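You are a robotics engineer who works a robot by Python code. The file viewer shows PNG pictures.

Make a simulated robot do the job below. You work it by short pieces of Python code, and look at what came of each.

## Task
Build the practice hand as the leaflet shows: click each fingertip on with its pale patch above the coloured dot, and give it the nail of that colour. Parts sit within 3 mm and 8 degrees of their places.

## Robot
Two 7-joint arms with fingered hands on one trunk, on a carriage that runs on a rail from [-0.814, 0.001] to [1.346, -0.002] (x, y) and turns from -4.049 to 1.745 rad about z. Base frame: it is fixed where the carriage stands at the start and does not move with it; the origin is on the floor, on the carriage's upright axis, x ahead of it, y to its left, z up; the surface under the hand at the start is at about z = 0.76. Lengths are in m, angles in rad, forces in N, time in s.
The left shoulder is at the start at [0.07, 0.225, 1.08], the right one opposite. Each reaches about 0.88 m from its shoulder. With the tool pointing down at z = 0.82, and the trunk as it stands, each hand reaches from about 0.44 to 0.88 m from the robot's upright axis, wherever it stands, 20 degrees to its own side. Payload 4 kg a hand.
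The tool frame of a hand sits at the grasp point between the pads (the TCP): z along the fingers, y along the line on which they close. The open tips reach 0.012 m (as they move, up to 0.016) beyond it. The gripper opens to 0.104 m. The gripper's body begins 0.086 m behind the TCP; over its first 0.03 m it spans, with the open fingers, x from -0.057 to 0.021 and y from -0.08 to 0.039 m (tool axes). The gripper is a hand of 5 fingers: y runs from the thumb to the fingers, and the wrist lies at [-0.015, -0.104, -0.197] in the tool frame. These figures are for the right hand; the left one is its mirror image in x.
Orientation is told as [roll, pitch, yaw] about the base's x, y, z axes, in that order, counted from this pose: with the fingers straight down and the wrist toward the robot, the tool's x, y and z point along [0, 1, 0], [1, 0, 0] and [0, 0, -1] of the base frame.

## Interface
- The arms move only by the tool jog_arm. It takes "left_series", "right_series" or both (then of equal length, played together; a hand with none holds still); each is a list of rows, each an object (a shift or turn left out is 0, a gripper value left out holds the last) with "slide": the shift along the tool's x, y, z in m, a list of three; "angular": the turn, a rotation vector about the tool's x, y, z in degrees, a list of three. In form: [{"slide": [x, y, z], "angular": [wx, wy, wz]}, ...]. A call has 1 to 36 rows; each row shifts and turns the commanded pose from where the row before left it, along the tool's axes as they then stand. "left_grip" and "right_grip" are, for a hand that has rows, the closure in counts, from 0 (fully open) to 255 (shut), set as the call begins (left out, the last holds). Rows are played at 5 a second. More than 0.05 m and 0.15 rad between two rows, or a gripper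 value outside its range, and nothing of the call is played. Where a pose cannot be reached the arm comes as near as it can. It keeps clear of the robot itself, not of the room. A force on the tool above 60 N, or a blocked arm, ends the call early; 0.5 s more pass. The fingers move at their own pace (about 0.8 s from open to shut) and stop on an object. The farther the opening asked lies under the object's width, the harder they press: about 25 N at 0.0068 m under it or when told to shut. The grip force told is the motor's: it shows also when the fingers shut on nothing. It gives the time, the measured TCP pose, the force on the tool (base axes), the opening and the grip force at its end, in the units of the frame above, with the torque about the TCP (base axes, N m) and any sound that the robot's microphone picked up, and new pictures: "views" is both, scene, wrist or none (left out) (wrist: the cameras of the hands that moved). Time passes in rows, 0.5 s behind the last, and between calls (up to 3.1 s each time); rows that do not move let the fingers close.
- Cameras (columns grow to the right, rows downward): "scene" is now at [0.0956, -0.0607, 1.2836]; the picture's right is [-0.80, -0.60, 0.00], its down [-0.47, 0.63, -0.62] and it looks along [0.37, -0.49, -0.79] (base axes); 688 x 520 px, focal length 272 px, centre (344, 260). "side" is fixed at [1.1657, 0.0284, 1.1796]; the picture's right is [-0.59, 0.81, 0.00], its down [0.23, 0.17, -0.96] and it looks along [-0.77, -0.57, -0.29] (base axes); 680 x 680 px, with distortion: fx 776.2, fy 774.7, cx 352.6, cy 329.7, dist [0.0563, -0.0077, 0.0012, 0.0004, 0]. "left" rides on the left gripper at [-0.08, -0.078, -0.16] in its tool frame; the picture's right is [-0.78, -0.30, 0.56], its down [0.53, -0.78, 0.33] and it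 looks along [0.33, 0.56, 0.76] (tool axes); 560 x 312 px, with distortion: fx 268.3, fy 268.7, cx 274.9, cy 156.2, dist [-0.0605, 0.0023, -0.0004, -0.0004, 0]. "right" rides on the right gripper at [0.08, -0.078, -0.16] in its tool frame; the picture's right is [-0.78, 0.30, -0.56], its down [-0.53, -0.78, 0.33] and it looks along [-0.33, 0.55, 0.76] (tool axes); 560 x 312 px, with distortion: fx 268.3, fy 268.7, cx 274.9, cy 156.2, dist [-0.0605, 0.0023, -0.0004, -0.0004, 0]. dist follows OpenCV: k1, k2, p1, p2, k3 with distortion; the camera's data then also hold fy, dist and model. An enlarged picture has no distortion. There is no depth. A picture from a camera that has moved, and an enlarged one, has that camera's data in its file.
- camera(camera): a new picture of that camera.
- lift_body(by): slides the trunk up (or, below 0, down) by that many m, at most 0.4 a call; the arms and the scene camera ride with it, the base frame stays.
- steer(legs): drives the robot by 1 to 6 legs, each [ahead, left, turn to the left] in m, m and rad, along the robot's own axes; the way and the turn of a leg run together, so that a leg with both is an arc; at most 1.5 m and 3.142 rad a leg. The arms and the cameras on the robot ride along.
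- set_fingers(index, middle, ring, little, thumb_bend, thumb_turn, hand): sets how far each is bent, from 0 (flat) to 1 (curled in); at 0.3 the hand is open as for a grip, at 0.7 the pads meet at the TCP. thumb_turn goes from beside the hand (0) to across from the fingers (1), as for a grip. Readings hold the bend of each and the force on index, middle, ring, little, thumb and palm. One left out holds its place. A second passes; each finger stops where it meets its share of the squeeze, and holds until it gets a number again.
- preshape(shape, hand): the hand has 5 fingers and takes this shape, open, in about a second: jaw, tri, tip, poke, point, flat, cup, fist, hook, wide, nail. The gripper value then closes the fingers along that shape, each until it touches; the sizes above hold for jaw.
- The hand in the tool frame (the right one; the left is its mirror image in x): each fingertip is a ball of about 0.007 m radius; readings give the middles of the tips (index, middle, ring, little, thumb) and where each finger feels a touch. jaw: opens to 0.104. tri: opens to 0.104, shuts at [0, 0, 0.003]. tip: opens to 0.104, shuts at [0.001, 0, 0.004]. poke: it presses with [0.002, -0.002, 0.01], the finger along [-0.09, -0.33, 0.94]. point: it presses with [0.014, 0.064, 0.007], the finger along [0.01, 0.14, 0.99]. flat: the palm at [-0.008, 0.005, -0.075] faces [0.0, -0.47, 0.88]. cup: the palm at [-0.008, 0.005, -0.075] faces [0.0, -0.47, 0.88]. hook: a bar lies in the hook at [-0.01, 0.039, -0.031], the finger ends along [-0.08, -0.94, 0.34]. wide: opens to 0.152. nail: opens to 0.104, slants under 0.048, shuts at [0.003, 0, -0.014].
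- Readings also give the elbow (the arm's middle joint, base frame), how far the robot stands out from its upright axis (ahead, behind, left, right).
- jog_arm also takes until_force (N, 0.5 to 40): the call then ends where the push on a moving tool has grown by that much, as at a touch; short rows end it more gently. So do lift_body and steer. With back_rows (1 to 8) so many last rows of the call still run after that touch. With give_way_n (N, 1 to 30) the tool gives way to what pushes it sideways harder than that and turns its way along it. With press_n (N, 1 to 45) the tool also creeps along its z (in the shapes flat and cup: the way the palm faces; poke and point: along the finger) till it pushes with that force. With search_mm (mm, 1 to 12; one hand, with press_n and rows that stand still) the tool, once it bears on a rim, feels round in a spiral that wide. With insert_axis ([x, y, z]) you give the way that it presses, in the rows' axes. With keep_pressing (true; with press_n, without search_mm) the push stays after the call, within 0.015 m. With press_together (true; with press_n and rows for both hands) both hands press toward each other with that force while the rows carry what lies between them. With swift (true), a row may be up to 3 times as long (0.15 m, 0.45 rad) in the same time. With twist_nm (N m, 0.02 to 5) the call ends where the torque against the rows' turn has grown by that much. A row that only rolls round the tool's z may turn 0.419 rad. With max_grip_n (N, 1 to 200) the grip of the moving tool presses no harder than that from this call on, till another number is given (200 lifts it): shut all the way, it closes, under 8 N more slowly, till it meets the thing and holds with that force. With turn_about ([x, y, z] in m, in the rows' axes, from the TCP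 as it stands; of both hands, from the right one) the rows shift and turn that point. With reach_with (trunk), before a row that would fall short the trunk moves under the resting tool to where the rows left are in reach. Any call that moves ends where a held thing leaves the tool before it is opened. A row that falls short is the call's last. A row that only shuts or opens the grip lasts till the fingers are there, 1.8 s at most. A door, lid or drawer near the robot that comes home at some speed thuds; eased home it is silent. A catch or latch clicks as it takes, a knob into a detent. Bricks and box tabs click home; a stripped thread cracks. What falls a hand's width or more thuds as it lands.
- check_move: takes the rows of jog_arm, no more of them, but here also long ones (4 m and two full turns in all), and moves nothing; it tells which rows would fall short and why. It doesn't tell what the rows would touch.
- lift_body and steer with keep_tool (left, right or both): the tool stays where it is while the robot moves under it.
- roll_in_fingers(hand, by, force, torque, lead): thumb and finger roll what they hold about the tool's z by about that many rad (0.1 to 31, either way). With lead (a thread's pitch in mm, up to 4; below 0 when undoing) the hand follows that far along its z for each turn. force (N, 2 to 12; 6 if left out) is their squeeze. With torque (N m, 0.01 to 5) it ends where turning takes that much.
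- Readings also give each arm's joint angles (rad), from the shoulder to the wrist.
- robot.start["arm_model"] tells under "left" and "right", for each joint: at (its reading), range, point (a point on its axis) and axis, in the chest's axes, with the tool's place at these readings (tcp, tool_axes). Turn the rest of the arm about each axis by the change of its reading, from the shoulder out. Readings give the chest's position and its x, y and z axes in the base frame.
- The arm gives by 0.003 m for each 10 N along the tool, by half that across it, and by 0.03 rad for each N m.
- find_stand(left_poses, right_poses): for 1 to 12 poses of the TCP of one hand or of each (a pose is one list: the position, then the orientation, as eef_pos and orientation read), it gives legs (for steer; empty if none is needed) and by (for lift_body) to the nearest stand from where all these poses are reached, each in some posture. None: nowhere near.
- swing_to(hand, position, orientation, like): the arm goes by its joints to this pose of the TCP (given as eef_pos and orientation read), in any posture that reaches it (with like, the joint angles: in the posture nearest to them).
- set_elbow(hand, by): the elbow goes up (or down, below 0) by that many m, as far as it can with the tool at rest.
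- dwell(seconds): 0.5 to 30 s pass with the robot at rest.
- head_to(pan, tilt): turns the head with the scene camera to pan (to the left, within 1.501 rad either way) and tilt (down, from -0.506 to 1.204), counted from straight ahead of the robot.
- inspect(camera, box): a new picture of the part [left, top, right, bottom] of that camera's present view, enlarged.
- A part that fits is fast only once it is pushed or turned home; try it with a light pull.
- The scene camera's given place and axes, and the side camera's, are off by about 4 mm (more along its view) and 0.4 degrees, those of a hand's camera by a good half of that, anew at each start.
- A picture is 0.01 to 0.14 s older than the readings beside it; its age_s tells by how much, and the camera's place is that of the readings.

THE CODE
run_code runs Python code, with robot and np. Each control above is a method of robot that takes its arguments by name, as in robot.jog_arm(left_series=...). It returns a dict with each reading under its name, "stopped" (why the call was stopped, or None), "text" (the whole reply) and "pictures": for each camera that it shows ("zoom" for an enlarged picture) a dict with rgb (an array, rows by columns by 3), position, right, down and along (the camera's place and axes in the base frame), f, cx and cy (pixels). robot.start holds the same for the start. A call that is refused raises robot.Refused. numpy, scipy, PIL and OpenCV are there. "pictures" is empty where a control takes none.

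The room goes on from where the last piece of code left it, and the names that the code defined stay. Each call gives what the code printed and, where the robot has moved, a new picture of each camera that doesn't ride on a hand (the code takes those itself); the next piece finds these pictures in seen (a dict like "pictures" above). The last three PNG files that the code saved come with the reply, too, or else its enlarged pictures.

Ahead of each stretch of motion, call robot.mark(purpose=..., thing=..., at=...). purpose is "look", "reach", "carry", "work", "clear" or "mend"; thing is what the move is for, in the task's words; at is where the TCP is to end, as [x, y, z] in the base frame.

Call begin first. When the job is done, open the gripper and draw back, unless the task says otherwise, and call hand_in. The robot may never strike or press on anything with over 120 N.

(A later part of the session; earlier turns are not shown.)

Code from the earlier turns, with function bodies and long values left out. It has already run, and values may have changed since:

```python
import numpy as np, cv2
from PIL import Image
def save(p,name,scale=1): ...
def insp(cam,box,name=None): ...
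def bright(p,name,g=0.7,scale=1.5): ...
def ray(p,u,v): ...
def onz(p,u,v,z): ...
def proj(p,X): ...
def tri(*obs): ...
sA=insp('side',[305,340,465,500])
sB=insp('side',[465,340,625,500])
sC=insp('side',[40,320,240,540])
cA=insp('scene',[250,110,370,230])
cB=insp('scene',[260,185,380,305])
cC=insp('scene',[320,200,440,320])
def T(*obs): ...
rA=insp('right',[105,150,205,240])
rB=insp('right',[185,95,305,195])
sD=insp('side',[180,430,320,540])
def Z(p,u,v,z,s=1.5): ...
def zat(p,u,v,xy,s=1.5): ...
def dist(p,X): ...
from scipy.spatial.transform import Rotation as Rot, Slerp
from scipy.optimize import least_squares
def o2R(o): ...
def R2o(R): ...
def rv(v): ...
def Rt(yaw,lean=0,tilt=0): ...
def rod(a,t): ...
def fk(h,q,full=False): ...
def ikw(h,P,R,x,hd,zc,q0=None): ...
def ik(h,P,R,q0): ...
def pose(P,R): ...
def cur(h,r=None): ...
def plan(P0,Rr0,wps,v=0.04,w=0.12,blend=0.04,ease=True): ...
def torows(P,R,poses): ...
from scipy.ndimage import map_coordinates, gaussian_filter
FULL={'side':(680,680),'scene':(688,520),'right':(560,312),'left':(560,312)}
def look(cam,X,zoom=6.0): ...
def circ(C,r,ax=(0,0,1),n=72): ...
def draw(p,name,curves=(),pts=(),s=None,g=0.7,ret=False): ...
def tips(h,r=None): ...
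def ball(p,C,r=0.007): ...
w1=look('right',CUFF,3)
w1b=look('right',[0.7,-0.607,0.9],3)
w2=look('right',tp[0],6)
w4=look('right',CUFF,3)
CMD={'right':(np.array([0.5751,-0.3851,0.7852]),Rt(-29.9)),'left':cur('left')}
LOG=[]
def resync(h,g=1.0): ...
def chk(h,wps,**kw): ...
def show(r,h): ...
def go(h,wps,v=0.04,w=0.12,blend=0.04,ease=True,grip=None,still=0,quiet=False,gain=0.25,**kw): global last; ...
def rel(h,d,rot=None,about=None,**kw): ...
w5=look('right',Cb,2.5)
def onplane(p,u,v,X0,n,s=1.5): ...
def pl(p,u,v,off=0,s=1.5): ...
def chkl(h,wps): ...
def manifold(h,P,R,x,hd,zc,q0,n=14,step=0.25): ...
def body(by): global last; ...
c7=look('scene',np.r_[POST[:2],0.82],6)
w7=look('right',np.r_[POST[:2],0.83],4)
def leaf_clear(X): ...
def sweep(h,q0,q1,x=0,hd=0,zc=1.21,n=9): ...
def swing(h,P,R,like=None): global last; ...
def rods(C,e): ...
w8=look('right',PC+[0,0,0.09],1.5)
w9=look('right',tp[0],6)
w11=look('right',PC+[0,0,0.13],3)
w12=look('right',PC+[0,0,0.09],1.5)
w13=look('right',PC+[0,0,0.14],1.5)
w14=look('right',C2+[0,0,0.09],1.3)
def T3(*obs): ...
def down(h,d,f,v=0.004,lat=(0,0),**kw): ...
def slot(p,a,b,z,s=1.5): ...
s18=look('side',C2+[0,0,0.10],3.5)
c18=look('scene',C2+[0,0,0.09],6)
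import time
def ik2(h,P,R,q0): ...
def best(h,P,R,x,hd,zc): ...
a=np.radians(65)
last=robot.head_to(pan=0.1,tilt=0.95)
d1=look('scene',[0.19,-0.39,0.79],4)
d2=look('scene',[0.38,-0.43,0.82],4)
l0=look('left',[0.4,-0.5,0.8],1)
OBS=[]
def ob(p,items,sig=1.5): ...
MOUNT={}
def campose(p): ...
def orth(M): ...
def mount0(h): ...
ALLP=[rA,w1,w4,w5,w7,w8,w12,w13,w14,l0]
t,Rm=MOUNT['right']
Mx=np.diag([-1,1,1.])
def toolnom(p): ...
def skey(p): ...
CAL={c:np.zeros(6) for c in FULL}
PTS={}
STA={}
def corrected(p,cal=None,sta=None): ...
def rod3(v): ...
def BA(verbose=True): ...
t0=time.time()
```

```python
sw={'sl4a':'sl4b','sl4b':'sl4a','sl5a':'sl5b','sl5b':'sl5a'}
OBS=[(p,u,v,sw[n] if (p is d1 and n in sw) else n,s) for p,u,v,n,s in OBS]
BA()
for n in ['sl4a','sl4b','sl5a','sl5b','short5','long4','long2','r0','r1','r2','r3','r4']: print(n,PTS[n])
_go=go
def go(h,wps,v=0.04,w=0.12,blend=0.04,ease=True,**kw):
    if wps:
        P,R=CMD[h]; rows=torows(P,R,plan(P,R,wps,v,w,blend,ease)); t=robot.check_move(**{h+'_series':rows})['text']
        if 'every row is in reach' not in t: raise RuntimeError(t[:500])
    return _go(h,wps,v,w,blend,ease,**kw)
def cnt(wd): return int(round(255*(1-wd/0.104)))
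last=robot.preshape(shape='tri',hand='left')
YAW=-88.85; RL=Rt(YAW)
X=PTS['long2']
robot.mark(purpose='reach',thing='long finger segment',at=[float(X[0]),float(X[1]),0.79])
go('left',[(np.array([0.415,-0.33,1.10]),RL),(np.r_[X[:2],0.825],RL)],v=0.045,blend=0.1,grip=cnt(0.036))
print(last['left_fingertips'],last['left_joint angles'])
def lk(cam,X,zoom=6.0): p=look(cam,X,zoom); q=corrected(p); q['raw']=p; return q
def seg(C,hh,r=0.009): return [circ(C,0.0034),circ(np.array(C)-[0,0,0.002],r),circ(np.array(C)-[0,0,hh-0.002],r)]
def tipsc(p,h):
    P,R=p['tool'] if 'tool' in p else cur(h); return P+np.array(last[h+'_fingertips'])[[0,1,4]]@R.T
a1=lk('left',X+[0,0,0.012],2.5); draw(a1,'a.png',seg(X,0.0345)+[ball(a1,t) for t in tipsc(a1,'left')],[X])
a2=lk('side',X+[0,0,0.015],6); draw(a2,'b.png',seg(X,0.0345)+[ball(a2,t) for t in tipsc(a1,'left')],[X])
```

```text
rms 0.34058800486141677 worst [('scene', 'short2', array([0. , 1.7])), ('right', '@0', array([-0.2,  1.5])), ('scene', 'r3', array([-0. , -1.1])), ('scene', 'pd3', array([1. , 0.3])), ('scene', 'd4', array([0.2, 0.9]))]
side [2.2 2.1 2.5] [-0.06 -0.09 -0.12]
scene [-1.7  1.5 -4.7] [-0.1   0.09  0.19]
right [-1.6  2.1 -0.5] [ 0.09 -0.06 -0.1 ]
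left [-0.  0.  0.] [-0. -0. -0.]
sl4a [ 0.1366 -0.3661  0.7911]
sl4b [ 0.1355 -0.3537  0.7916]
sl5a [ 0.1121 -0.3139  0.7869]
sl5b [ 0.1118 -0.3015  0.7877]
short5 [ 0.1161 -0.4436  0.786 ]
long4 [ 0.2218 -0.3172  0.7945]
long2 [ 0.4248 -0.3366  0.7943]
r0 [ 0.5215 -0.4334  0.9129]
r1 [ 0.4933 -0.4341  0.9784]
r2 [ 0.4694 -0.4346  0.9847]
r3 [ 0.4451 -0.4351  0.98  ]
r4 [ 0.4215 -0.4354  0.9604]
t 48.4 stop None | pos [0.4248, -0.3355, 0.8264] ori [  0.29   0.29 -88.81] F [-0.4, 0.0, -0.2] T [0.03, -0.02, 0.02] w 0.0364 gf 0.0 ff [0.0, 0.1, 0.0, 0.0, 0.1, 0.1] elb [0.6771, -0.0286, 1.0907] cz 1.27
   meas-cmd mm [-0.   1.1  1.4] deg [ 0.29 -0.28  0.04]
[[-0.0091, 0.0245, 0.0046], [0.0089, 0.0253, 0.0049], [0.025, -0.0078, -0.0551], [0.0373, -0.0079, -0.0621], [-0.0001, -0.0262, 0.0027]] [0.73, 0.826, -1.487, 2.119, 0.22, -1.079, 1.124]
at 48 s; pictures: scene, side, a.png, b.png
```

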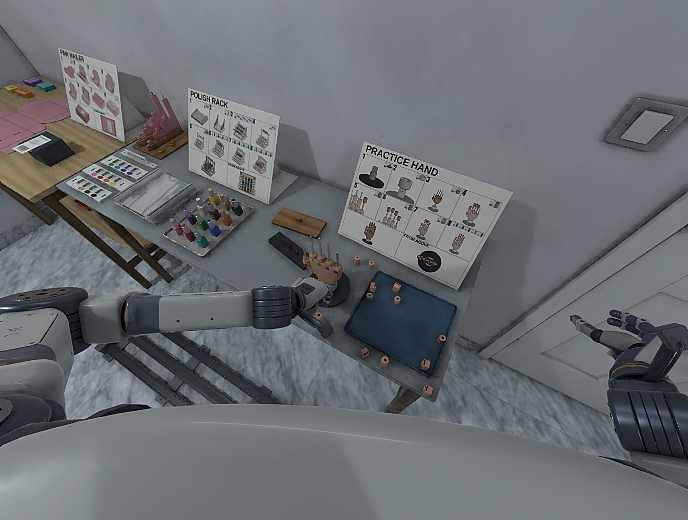

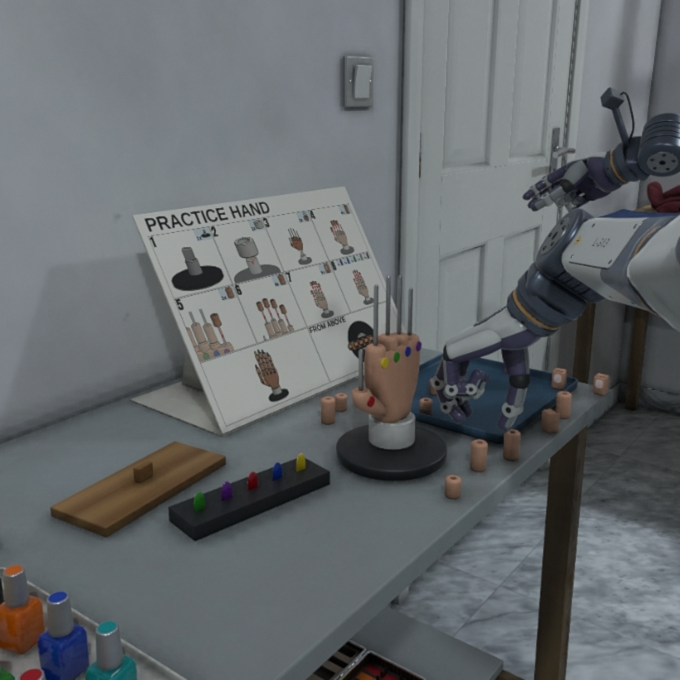

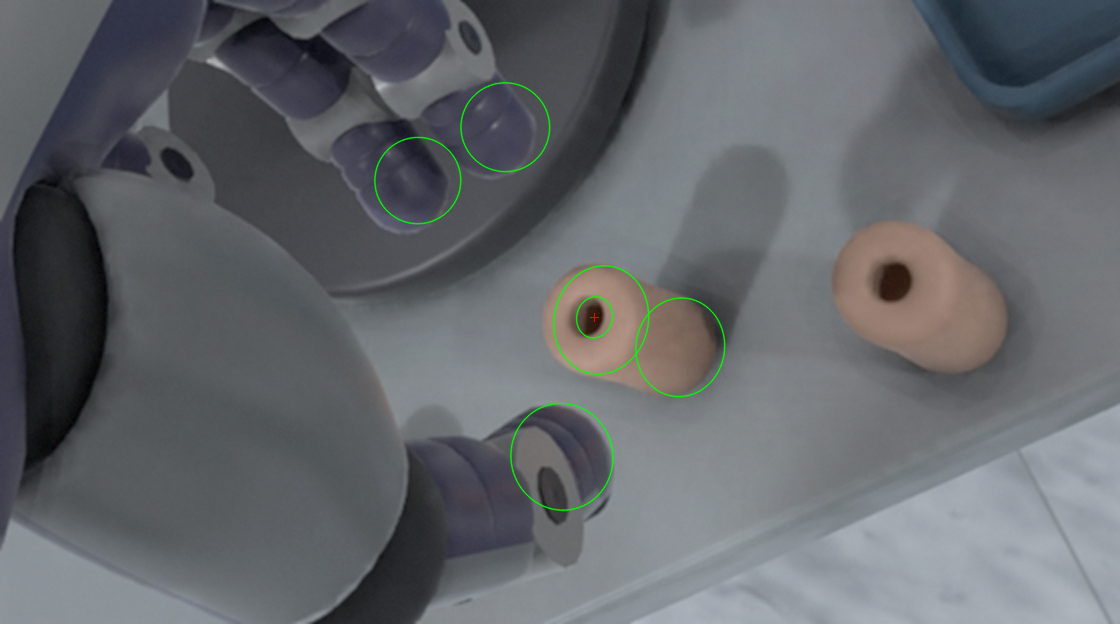

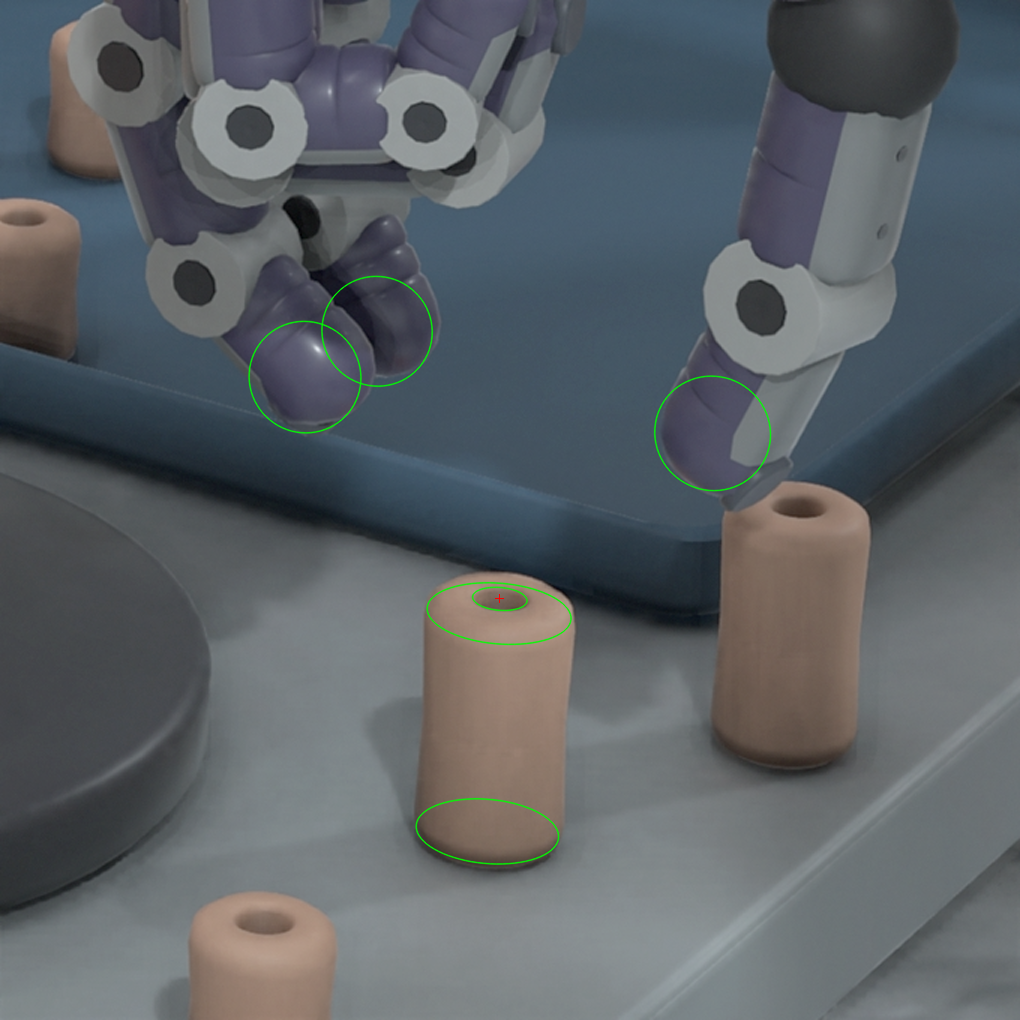

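```python
ob(a1['raw'],{'long2':(587,318),'long3':(892,281)},2); ob(a1['raw'],{'@0':(492,130),'@1':(405,187)},4)
go('left',[(np.r_[X[:2]+[0,0.0006],0.7885],RL)],v=0.02)
go('left',[],grip=238,still=1,max_grip_n=10)
print(last['left_fingertips'],last.get('left_touch'))
a1=lk('left',X-[0,0,0.012],4); draw(a1,'a.png',seg(X,0.0345)+[ball(a1,t) for t in tipsc(a1,'left')],[X])
a2=lk('side',X-[0,0,0.005],6); draw(a2,'b.png',seg(X,0.0345)+[ball(a2,t) for t in tipsc(a1,'left')],[X])
```

```text
t 49.5 stop None | pos [0.4246, -0.3357, 0.7894] ori [  0.29   0.29 -88.81] F [-0.1, 0.4, -1.0] T [0.0, 0.03, 0.01] w 0.0364 gf 0.1 ff [0.0, 0.1, 0.0, 0.0, 0.0, 0.0] elb [0.6684, -0.0266, 1.0729] cz 1.27
   meas-cmd mm [-0.2  0.3  0.9] deg [ 0.29 -0.28  0.04]
t 50.6 stop None | pos [0.4243, -0.3357, 0.7899] ori [  0.29   0.29 -88.81] F [-0.03, -0.03, 0.23] T [0.03, 0.0, 0.01] w 0.0144 gf 9.8 ff [3.5, 4.3, 0.0, 0.1, 6.9, 0.0] elb [0.6684, -0.0266, 1.0729] cz 1.27
   meas-cmd mm [-0.5  0.2  1.2] deg [ 0.22 -0.21  0.03]
[[-0.0077, 0.0118, 0.0032], [0.0086, 0.0142, 0.0045], [0.0256, -0.0067, -0.0606], [0.0358, -0.0072, -0.0663], [-0.0007, -0.0135, 0.0018]] [[-0.0053, 0.0078, 0.0029], [0.0069, 0.009, 0.0039], None, None, [0.0008, -0.0073, 0.0018]]
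at 51 s; pictures: scene, side, a.png, b.png
```

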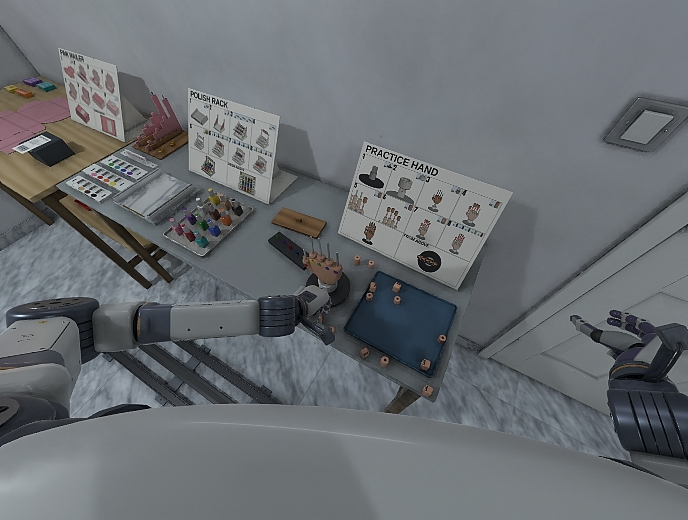

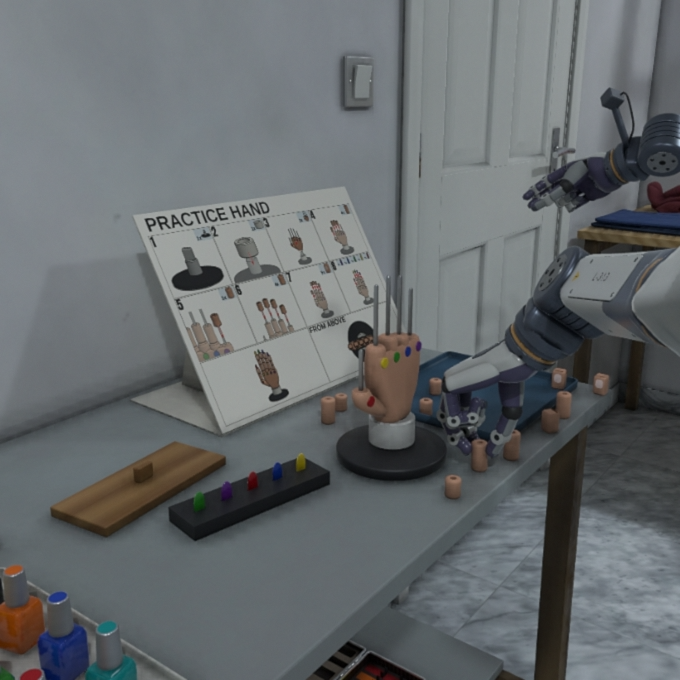

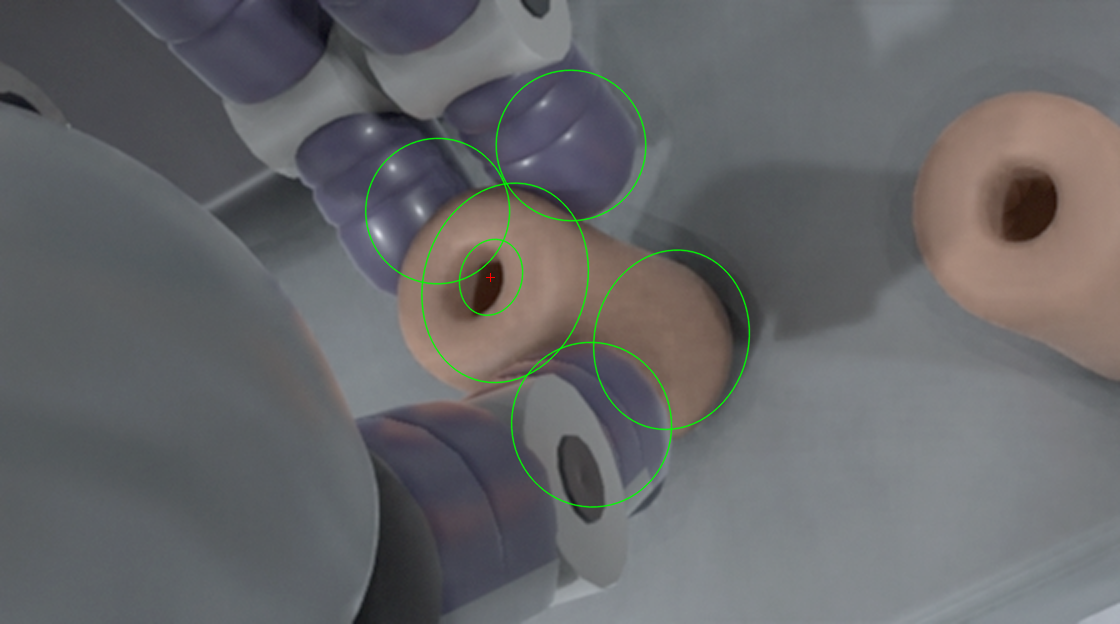

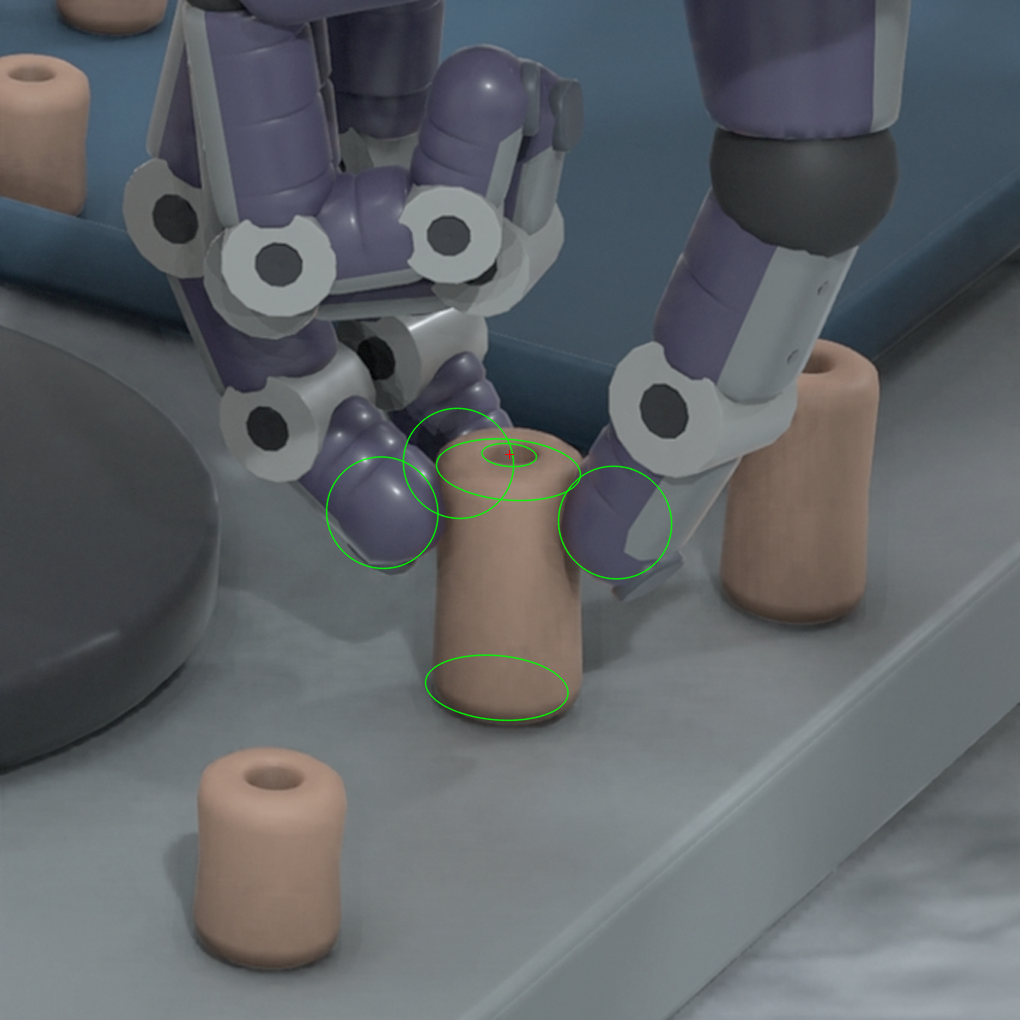

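```python
RODS=np.array([PTS['r%d'%i] for i in range(5)])
P,R=CMD['left']; T=RODS[0]+[0,0,0.029+0.006]
robot.mark(purpose='carry',thing='long finger segment',at=[float(T[0]),float(T[1]),0.897])
go('left',[(P+[0,0,0.06],RL),(np.array([0.527,-0.36,0.965]),RL),(T+[0.002,0,0.015],RL),(T,RL)],v=0.035,blend=0.03)
print(last['left_fingertips'],last['left_joint angles'])
RODL=np.array([0.047,0.069,0.069,0.069,0.057])
def rodlines(): return [np.array([r,r-[0,0,l]]) for r,l in zip(RODS,RODL)]
Xs=RODS[0]+[0,0,0.006+0.0345]
a1=lk('left',RODS[0]+[0,0,0.012],2.5); draw(a1,'a.png',seg(Xs,0.0345)+rodlines())
a2=lk('side',RODS[0]+[0,0,0.012],6); draw(a2,'b.png',seg(Xs,0.0345)+rodlines())
a3=lk('scene',RODS[0]+[0,0,0.012],6); draw(a3,'c.png',seg(Xs,0.0345)+rodlines())
```

```text
t 53.3 stop None | pos [0.523, -0.4333, 0.952] ori [ -0.17  -0.11 -88.92] F [0.3, 0.1, -1.0] T [0.03, 0.03, -0.03] w 0.0139 gf 7.3 ff [2.1, 3.6, 0.0, 0.1, 5.3, 0.0] elb [0.7087, -0.0564, 1.1655] cz 1.2698
   meas-cmd mm [1.5 0.1 4.1] deg [-0.12  0.17 -0.07]
[[-0.0089, 0.0117, 0.0026], [0.0096, 0.0142, 0.0022], [0.0248, -0.0055, -0.0648], [0.0372, -0.0061, -0.0697], [0.0007, -0.0128, 0.003]] [1.08, 0.892, -1.346, 1.963, 0.796, -1.035, 0.775]
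at 53 s; pictures: scene, side, a.png, b.png, c.png
```

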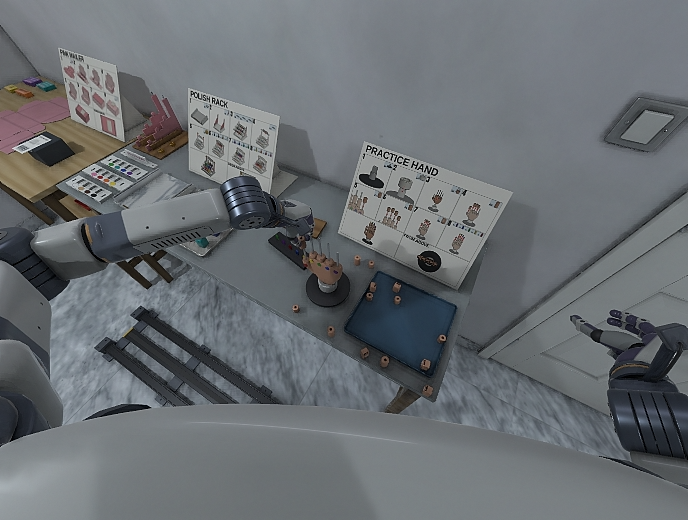

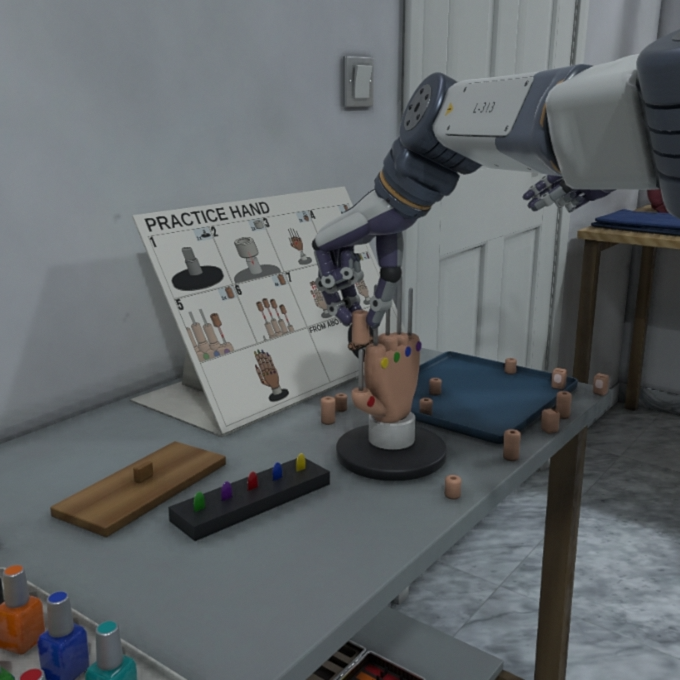

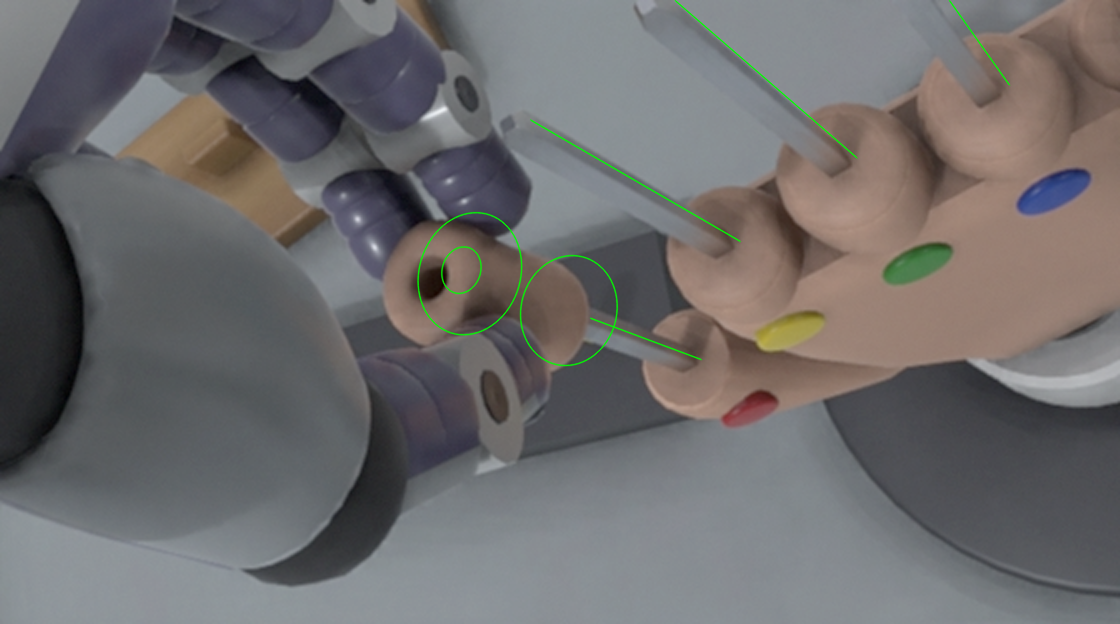

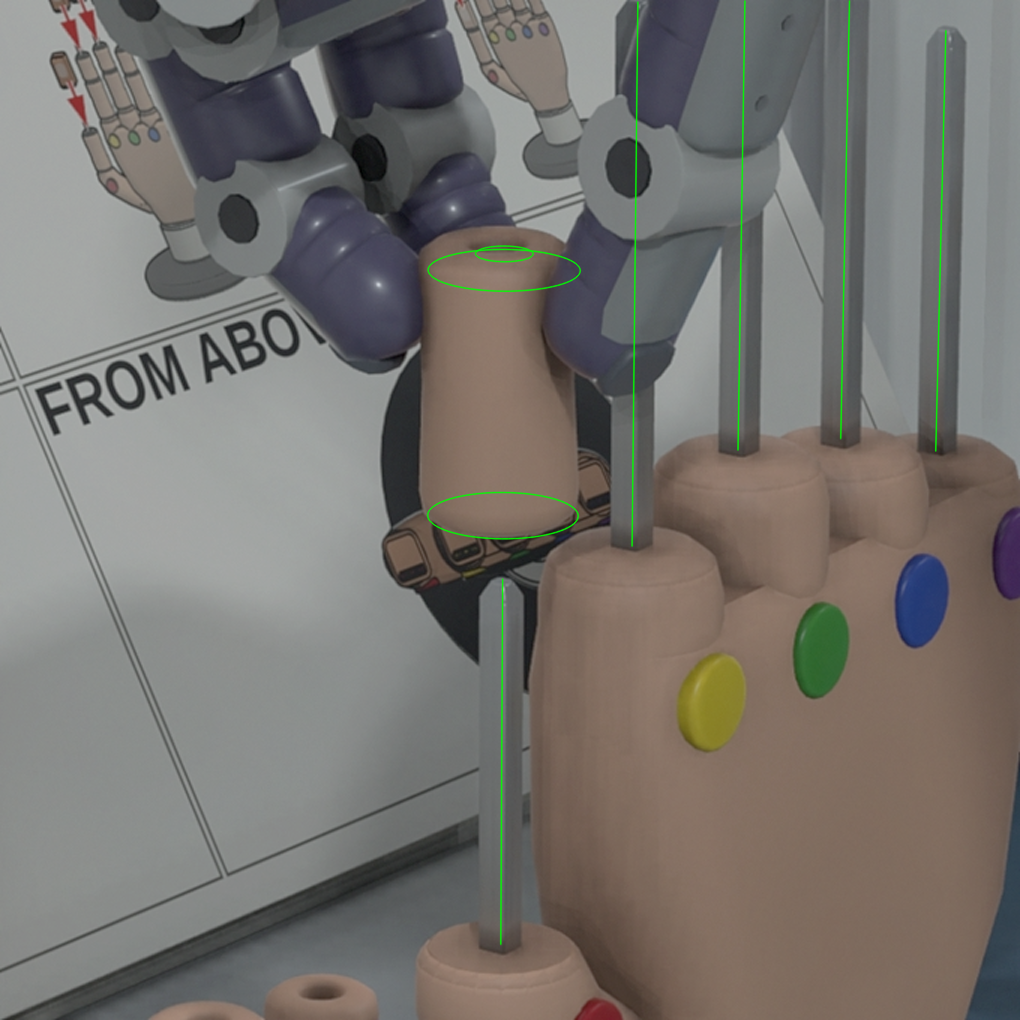

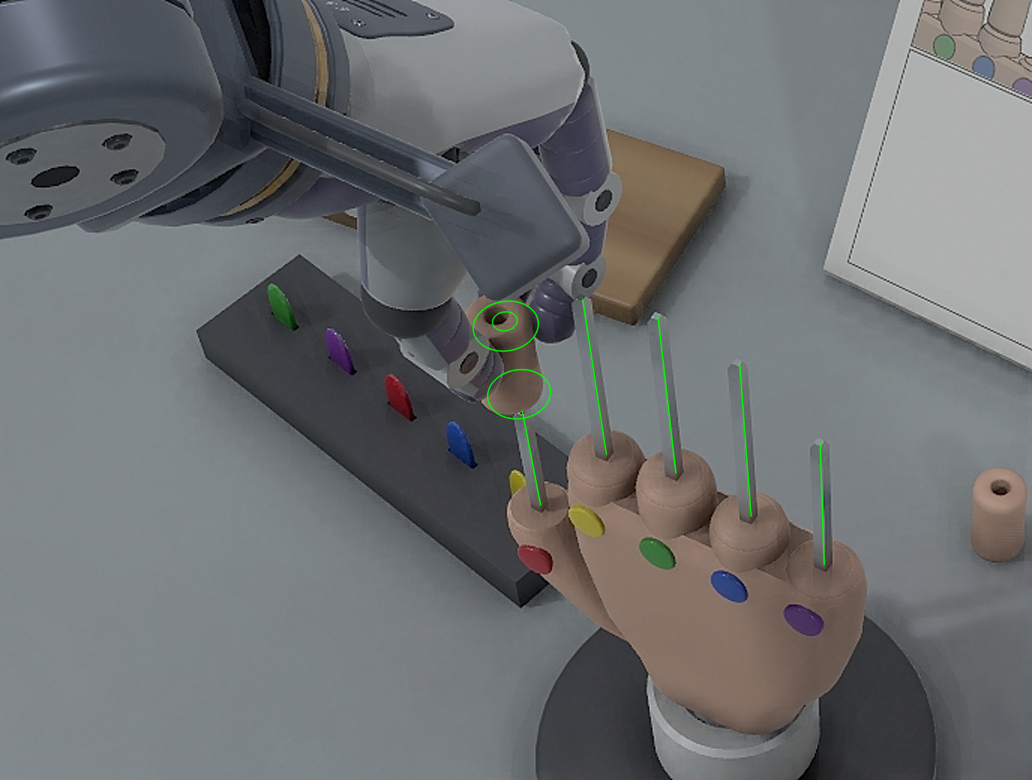

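```python
from scipy.spatial import ConvexHull
from scipy import ndimage as ndi
DOTS=np.array([PTS['d%d'%i] for i in range(5)])
def colmask(rgb,i):
    hsv=cv2.cvtColor(cv2.GaussianBlur(rgb,(0,0),0.7),cv2.COLOR_RGB2HSV).astype(float); H=hsv[...,0]*2;S=hsv[...,1]/255
    if i==0: return ((H>340)|(H<6))&(S>0.55)
    if i==1: return (H>42)&(H<75)&(S>0.52)
    if i==2: return (H>80)&(H<160)&(S>0.3)
    if i==3: return (H>205)&(H<245)&(S>0.38)
    if i==4: return (H>262)&(H<305)&(S>0.42)
NRM=np.array([-np.sin(np.radians(1.15)),np.cos(np.radians(1.15)),0])
def finddots(p,verbose=False):
    out={}
    for i in range(5):
        uv=proj(p,DOTS[i]); H,W=p['rgb'].shape[:2]
        if not(0<uv[0]<W and 0<uv[1]<H): continue
        m=ndi.binary_fill_holes(ndi.binary_closing(colmask(p['rgb'],i),iterations=2)); lab,n=ndi.label(m)
        mod=proj(p,np.vstack([circ(DOTS[i]+NRM*k,0.0055,NRM) for k in(-0.0005,0.0005)])); A=ConvexHull(mod).volume; sc=p['f']/dist(p,DOTS[i])
        for k in range(1,n+1):
            ys,xs=np.nonzero(lab==k); c=np.array([xs.mean()+0.5,ys.mean()+0.5])
            if np.linalg.norm(c-uv)<0.005*sc and len(xs)>0.3*A:
                if verbose: print(p['cam'],i,np.round(c,1),np.round((c-uv)/sc*1000,2),round(len(xs)/A,2))
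                if 0.8<len(xs)/A<1.25 and xs.min()>0 and ys.min()>0 and xs.max()<W-1 and ys.max()<H-1: out[i]=c
    return out
a0=lk('left',DOTS[1]+[0,0,0.03],1.6); draw(a0,'a.png',rodlines(),DOTS)
for p in (a0,a1,a2,a3): finddots(p,True)
```

```text
left 0 [272.3 183.3] [-2.61 -0.64] 0.74
left 1 [283.3 160.3] [-3.59  0.31] 1.13
left 2 [322.8 139.7] [-3.58  0.18] 1.06
left 3 [364.9 117.4] [-3.88  0.16] 0.94
left 4 [410.3  92.9] [-4.24  0.48] 0.91
left 0 [375.3 203.5] [-2.79 -0.59] 0.81
left 1 [394.2 165.6] [-3.44  0.18] 1.2
left 2 [458.7 132. ] [-3.42  0.06] 1.14
left 3 [526.8  96. ] [-3.87  0.14] 1.07
side 1 [474.6 468.2] [-0.23 -0.12] 1.36
side 2 [547.3 433. ] [ 0.01 -0.07] 1.15
side 3 [614.2 399.9] [-0.16 -0.06] 1.11
side 4 [671.2 370.8] [-1.49  0.67] 0.53
scene 0 [357.6 372.6] [0.   0.01] 1.2
scene 1 [390.9 347.3] [-0.24 -0.11] 1.21
scene 2 [438.1 369.1] [-0.08 -0.11] 1.18
scene 3 [486.1 391.1] [-0.07 -0.27] 1.11
scene 4 [535.9 413.3] [-0.11 -0.23] 1.17
at 53 s; pictures: a.png
```

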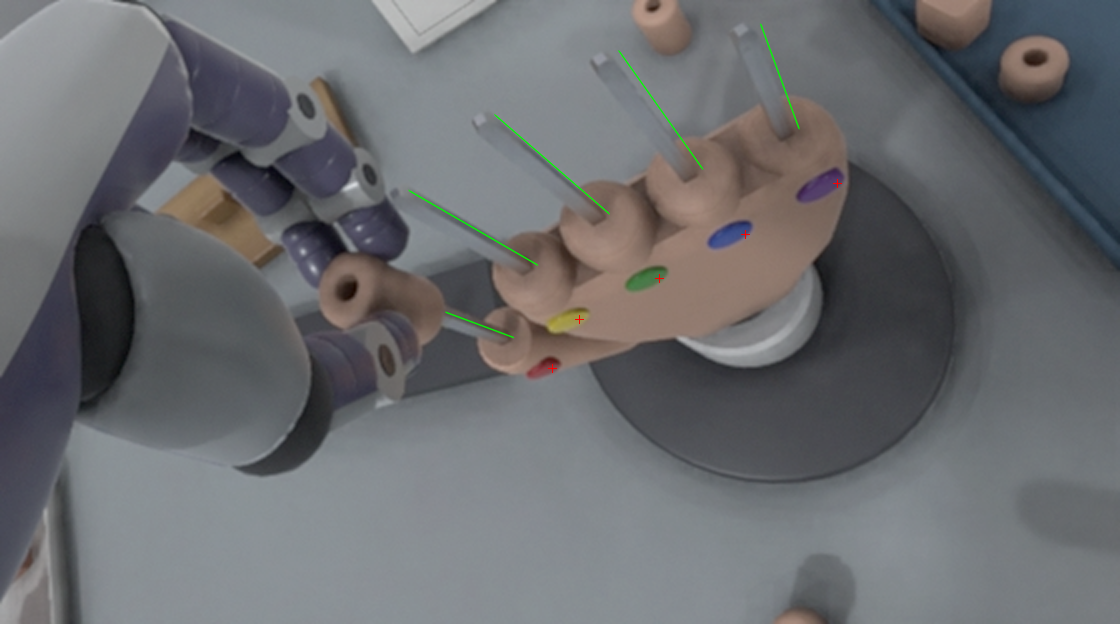

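```python
r=robot.camera(camera='left'); print([k for k in r.keys()]); print(r.get('left_eef_pos'),last['left_eef_pos'],CMD['left'][0])
def camtool(p):
    c,Rc=campose(p); t,Rm=MOUNT[p['cam']]; R2=orth(Rc@Rm.T); return c-R2@t,R2
P2,R2=camtool(a0['raw']); print('from camera data',P2,np.degrees(R2o(R2)))
hd=np.arctan2(last['chest axes'][0][1],last['chest axes'][0][0]); Rc=np.array(last['chest axes']).T
p,rr=fk('left',last['left_joint angles']); print('fk',Rc@p+last['chest position'],np.degrees(R2o(Rc@rr)))
for t,h,c,dP,dR,st in LOG: print(t,h,c,np.round(dP*1000,1),np.round(np.degrees(dR),2))
```

```text
['stopped', 'text', 'taken', 'pictures']
None [0.523, -0.4333, 0.952] [ 0.5219 -0.4334  0.9489]
from camera data [ 0.5233 -0.4329  0.9502] [ -0.159   -0.1891 -88.8215]
fk [ 0.5231 -0.4324  0.9507] [ -0.1817  -0.037  -88.7995]
9.8 right [ 0.4621 -0.4393  0.871 ] [2.3 1.1 1.1] [-0.24 -0.19  0.21]
11.1 right [ 0.4633 -0.4396  0.8213] [0.6 0.8 0.5] [-0.18 -0.14  0.15]
12.9 right [ 0.4633 -0.4396  0.7993] [-0.   0.7  5.6] [-0.13 -0.17  0.15]
14.2 right [ 0.4633 -0.4389  0.8049] [-0.1  0.  -0.2] [0.06 0.1  0.  ]
20.7 right [ 0.6693 -0.6097  0.819 ] [0.5 1.5 0.4] [-0.14  0.27 -0.03]
22.0 right [ 0.6694 -0.6093  0.8191] [0.2 0.7 0.3] [-0.11  0.2  -0.02]
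23.8 right [ 0.6694 -0.6093  0.8691] [ 0.2 -0.7 -1.7] [-0.    0.33 -0.02]
26.8 right [ 0.4435 -0.4362  0.902 ] [-0.6 -0.4  0.2] [ 0.18 -0.15  0.06]
28.1 right [ 0.4438 -0.4365  0.8939] [-0.4  0.4 -0.1] [ 0.2  -0.24 -0.09]
31.0 right [ 0.4433 -0.4369  0.8539] [-0.  -0.7  7. ] [-0.19 -0.65  0.02]
32.3 right [ 0.4434 -0.4369  0.8539] [-0.9 -0.2  6. ] [-0.08 -0.65 -0.04]
32.8 right [ 0.4433 -0.4369  0.8599] [-1.   0.2 -1.5] [-0.07  0.74 -0.06]
34.7 right [ 0.4433 -0.4369  0.8599] [-1.   0.3 -1.3] [ 0.04  0.75 -0.06]
36.2 right [ 0.35 -0.43  1.04] [  18.2   -5.6 -102.9] [  3.99 -14.29 -22.39]
48.4 left [ 0.4248 -0.3366  0.825 ] [-0.   1.1  1.4] [ 0.29 -0.28  0.04]
49.5 left [ 0.4248 -0.336   0.7885] [-0.2  0.3  0.9] [ 0.29 -0.28  0.04]
50.6 left [ 0.4248 -0.3359  0.7887] [-0.5  0.2  1.2] [ 0.22 -0.21  0.03]
53.3 left [ 0.5215 -0.4334  0.9479] [1.5 0.1 4.1] [-0.12  0.17 -0.07]
at 53 s; pictures: none, as the robot has not moved
```

```python
ob(a0['raw'],{'r1':(398,194),'r2':(479,123),'r3':(598,62),'r4':(740,32),'short2':(1035,58)},2)
ob(a1['raw'],{'r1':(509,124),'@0':(486,190)},4)
for p in (a0,a3):
    for i,c in finddots(p).items(): OBS.append((p['raw'],c[0],c[1],'d%d'%i,0.8))
BA()
RODS=np.array([PTS['r%d'%i] for i in range(5)]); DOTS=np.array([PTS['d%d'%i] for i in range(5)]); print(RODS)
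def re(p): q=corrected(p['raw']); q['raw']=p['raw']; return q
a0,a1,a2,a3=[re(p) for p in (a0,a1,a2,a3)]
def segmodel(H,Rr=0.0092,rc=0.003,n=48):
    t=np.linspace(0,2*np.pi,n,endpoint=False); pts=[]
    for a in np.linspace(0,np.pi/2,6):
        r=Rr-rc+rc*np.sin(a); z=rc-rc*np.cos(a)
        for zz in (z,H-z): pts.append(np.c_[r*np.cos(t),r*np.sin(t),np.full(n,zz)])
    return np.vstack(pts)
def skin(rgb): f=rgb.astype(float); return f[...,0]-f[...,2]
def hullsamples(p,W,step=5):
    uv=proj(p,W); hv=ConvexHull(uv).vertices; A=uv[hv]; B=np.roll(A,-1,0); L=np.linalg.norm(B-A,axis=1); c=np.r_[0,np.cumsum(L)]
    s=np.arange(step/2,c[-1],step); k=np.searchsorted(c,s)-1; t=(s-c[k])/L[k]
    d=(B-A)[k]/L[k][:,None]; n=np.c_[d[:,1],-d[:,0]]; x=A[k]+(B-A)[k]*t[:,None]
    if np.mean(np.sum(n*(x-uv.mean(0)),1))<0: n=-n
    return x,n,hv[k],np.roll(hv,-1)[k],t
def samp(img,x): return map_coordinates(img,[x[...,1]-0.5,x[...,0]-0.5],order=1,mode='nearest')
def segdist(x,a,b):
    t=np.clip(((x-a)@(b-a))/((b-a)@(b-a)),0,1); return np.linalg.norm(x-a-t[:,None]*(b-a),axis=1)
def fitbody(pics,M,C,Rb,h,dof=5,feat=skin,thr=14,rng=(3.0,2.0,1.2,0.8,0.8),prior=(0.004,0.15),occl=True,lum=False):
    "M: model points in the body frame; C,Rb: first guess. Fits the outline."
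    C=np.array(C,float); C0=C.copy(); Rb0=Rb.copy(); F=[gaussian_filter(feat(p['rgb']),0.8) for p in pics]; used=None
    Bp=[gaussian_filter(p['rgb'][...,2].astype(float)-p['rgb'][...,1],1.0) for p in pics]
    Lm=[gaussian_filter(p['rgb'].astype(float).mean(2),0.8) for p in pics]
    for rg in rng:
        A=[];b=[];used=[]
        for p,Fi,Bi,Li in zip(pics,F,Bp,Lm):
            W=C+M@Rb.T; sc=p['f']/dist(p,C); x,n,i0,i1,t=hullsamples(p,W,step=max(2,0.0008*sc)); X=W[i0]*(1-t[:,None])+W[i1]*t[:,None]
            ss=np.arange(-rg*1e-3*sc,rg*1e-3*sc+0.01,0.25); pr=samp(Fi,x[:,None]+ss[None,:,None]*n[:,None]); g=-np.gradient(pr,axis=1); k=np.argmax(g,1)
            kk=np.clip(k,1,len(ss)-2); ii=np.arange(len(k)); den=g[ii,kk-1]-2*g[ii,kk]+g[ii,kk+1]; e=ss[kk]+0.25*np.clip(0.5*(g[ii,kk-1]-g[ii,kk+1])/np.where(np.abs(den)<1e-9,-1e-9,den),-1,1)
            xe=x+e[:,None]*n; dd=max(2.5,0.0007*sc); fin=samp(Fi,xe-dd*n); fo=samp(Fi,xe+dd*n)
            ok=(k>0)&(k<len(ss)-1)&(fin-fo>thr)&(samp(Bi,xe+dd*n)<9)
            Hh,Ww=Fi.shape; ok&=(xe[:,0]>3)&(xe[:,1]>3)&(xe[:,0]<Ww-3)&(xe[:,1]<Hh-3)
            if occl:
                Pt,Rt_=pics[0]['tool'] if 'tool' in pics[0] else cur(h); th=np.array(last[h+'_fingertips'][4]); a_=proj(p,Pt+Rt_@th); b_=proj(p,Pt+Rt_@(th+[0,-0.016,-0.024]))
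                ok&=segdist(xe,a_,b_)>0.0095*sc
            J=np.zeros((len(x),6))
            for j in range(3):
                dv=np.eye(3)[j]*1e-4
                J[:,j]=np.sum((proj(p,X+dv)-proj(p,X))*n,1)/1e-4/sc
                J[:,3+j]=np.sum((proj(p,X+np.cross(dv,X-C))-proj(p,X))*n,1)/1e-4/sc
            wgt=0.6 if p['cam']=='scene' else 1.0
            A.append(J[ok]*wgt); b.append(e[ok]/sc*wgt); used.append(xe[ok])
        A=np.vstack(A);b=np.concatenate(b); w=np.ones(len(b))
        Pr=np.diag(0.0004/np.r_[[prior[0]]*3,[prior[1]]*2,prior[1] if dof==6 else 1e-5]); pb=Pr@np.r_[C0-C,Rot.from_matrix(Rb0@Rb.T).as_rotvec()]
        if dof==5: pb[5]=0
        for it in range(8):
            dx=np.linalg.lstsq(np.vstack([A*w[:,None],Pr]),np.r_[b*w,pb],rcond=None)[0]; r=b-A@dx; w=1/np.sqrt(1+(r/(0.00012*max(1,rg)))**2)
        C=C+dx[:3]; Rb=rv(dx[3:])@Rb
    cov=np.linalg.inv((A*w[:,None]).T@(A*w[:,None])+Pr.T@Pr)*0.0004**2
    return C,Rb,dict(used=used,n=[len(u) for u in used],med=float(np.median(np.abs(r))*1000),sd=np.sqrt(np.diag(cov)))
def outline(p,W):
    hv=ConvexHull(proj(p,W)).vertices; return W[np.r_[hv,hv[0]]]
def panel(pics,X,curves_fn,name,half=0.032,size=480,used=None,pts=()):
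    ims=[]
    for k,p in enumerate(pics):
        sc=p['f']/dist(p,X); s=size/(2*half*sc); u,v=proj(p,X); Mw=np.array([[s,0,size/2-s*u+0.5*s-0.5],[0,s,size/2-s*v+0.5*s-0.5]])
        a=cv2.warpAffine((255*(p['rgb']/255.)**0.7).astype(np.uint8),Mw,(size,size),flags=cv2.INTER_CUBIC)
        tf=lambda uv:(uv-[u,v])*s+size/2-0.5
        for c in curves_fn(p): cv2.polylines(a,[np.round(tf(proj(p,c))*16).astype(np.int32)],False,(0,255,0),1,cv2.LINE_AA,4)
        if used is not None and k<len(used):
            for x in tf(used[k]): cv2.circle(a,(int(round(x[0])),int(round(x[1]))),1,(255,0,0),-1)
        for Xp in pts:
            x=tf(proj(p,Xp)); cv2.drawMarker(a,(int(round(x[0])),int(round(x[1]))),(0,0,255),cv2.MARKER_CROSS,9,1)
        ims.append(a)
    Image.fromarray(np.hstack(ims)).save(name)
ML=segmodel(0.0345); MS=segmodel(0.0225,0.0086)
Pt,Rt_=a1['tool']
C,Rb,inf=fitbody([a1,a2,a3],ML,Pt+Rt_@[0,0,0.029],np.eye(3),'left')
print('bottom-rod mm',(C-RODS[0])*1000,'axis',Rb[:,2],inf['n'],inf['med'],inf['sd'])
panel([a1,a2,a3],C+[0,0,0.008],lambda p:[outline(p,C+ML@Rb.T)]+rodlines(),'a.png',used=inf['used'])
```

```text
rms 0.36852800962351673 worst [('scene', 'short2', array([-0.1,  1.8])), ('right', '@0', array([-0.2,  1.5])), ('scene', 'r3', array([-0.6, -1.1])), ('left', '@0', array([-1.1,  0.3])), ('left', 'r3', array([ 0.4, -1. ]))]
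side [1.8 3.3 2.2] [-0.04 -0.12 -0.14]
scene [-2.   1.4 -4. ] [-0.1   0.12  0.13]
right [-2.   2.8  0.3] [ 0.07 -0.07 -0.14]
left [-2.3 -0.7 -0.9] [-0.05  0.02  0.03]
[[ 0.5221 -0.4341  0.9118]
 [ 0.4938 -0.4349  0.9774]
 [ 0.4702 -0.4352  0.9837]
 [ 0.446  -0.4356  0.979 ]
 [ 0.4221 -0.4361  0.9594]]
bottom-rod mm [1.3695 0.9781 8.0929] axis [ 0.0379 -0.03    0.9988] [75, 60, 67] 0.09559098076476316 [0.0001 0.0001 0.0001 0.008  0.0073 0.    ]
at 53 s; pictures: a.png
```

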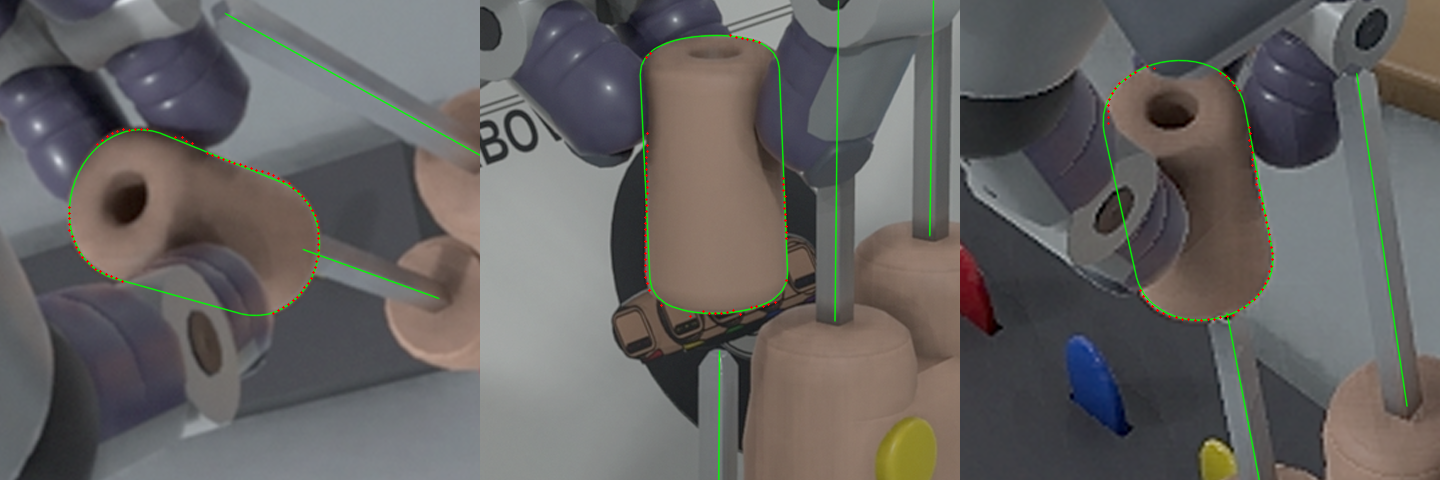

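```python
import inspect as _i
src=_i.getsource(fitbody) if False else None
_hs=hullsamples
WAIST=[0.0]
def fitseg(pics,M,C,Rb,h,**kw):
    global hullsamples
    H=M[:,2].max()
    def hs(p,W,step=5):
        x,n,i0,i1,t=_hs(p,W,step); z=M[i0,2]*(1-t)+M[i1,2]*t; side=np.abs(M[i0,2]-M[i1,2])>0.01
        off=np.where(side,0.0004*np.sin(np.pi*np.clip((z-0.003)/(H-0.006),0,1))**2,0)*p['f']/dist(p,W[0])
        return x-off[:,None]*n,n,i0,i1,t
    hullsamples=hs
    try: return fitbody(pics,M,C,Rb,h,**kw)
    finally: hullsamples=_hs
C,Rb,inf=fitseg([a1,a2,a3],ML,C,Rb,'left')
print('bottom-rod mm',(C-RODS[0])*1000,'axis',Rb[:,2],inf['n'],inf['med'])
def uprot(ax): return np.degrees(np.cross(ax,[0,0,1]))
rel('left',np.r_[RODS[0][:2]-C[:2],-(C[2]-RODS[0][2]-0.003)],rot=uprot(Rb[:,2]),about=C,w=0.05)
def register(p,low):
    "shift a hand-camera station so that the dots fall in place"
    dd=finddots(low); k=skey(p['raw'])
    if len(dd)<2: print('few dots',p['cam'],list(dd)); return re(p)
    sg=np.r_[[0.001]*3,[0.002]*3]
    def f(s):
        q=corrected(low['raw'],sta={k:s}); return np.r_[np.concatenate([(proj(q,DOTS[i])-c)/(0.0002*q['f']/dist(q,DOTS[i])) for i,c in dd.items()]),s/sg]
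    s=least_squares(f,np.zeros(6),x_scale=0.001,loss='soft_l1'); STA[k]=s.x; print('  reg',p['cam'],list(dd),np.round(s.x*1000,1),'res',np.round(np.abs(s.fun[:-6]).max()*0.2,2)); return re(p)
def views(h,X,scene=True):
    lo=lk(h,DOTS[2]*0.5+np.array(X)*0.5,1.5); w=register(lk(h,X,3.5),lo); out=[w,lk('side',X,6)]
    if scene: c=lk('scene',X,6); out.append(register(c,c))
    return out
V=views('left',RODS[0]+[0,0,0.012])
C,Rb,inf=fitseg(V,ML,RODS[0]+[0,0,0.003],np.eye(3),'left')
print('bottom-rod mm',(C-RODS[0])*1000,'axis',Rb[:,2],inf['n'],inf['med'])
panel(V,C+[0,0,0.008],lambda p:[outline(p,C+ML@Rb.T)]+rodlines(),'a.png',used=inf['used'])
```

```text
bottom-rod mm [1.2604 0.8861 8.0763] axis [ 0.0426 -0.0309  0.9986] [75, 60, 68] 0.11960605633740454
t 54.1 stop None | pos [0.5201, -0.4323, 0.9453] ori [  2.46  -1.95 -88.98] F [0.2, 0.9, 0.8] T [0.0, -0.01, -0.05] w 0.0158 gf 6.9 ff [2.3, 3.4, 0.0, 0.0, 5.0, 0.0] elb [0.7062, -0.059, 1.163] cz 1.2698
   meas-cmd mm [0.7 1.1 1.6] deg [-0.1  -0.1  -0.07]
  reg left [1, 2, 3, 4] [ 0.  -0.5 -0.5 -0.1  0.   0.1] res 0.13
  reg scene [0, 1, 2, 3, 4] [-0.2  0.1  0.1  0.1 -0.4 -0.4] res 0.09
bottom-rod mm [-0.8914  0.9221  2.4362] axis [-0.0015 -0.0281  0.9996] [79, 53, 37] 0.10506444123798131
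at 54 s; pictures: scene, side, a.png
```

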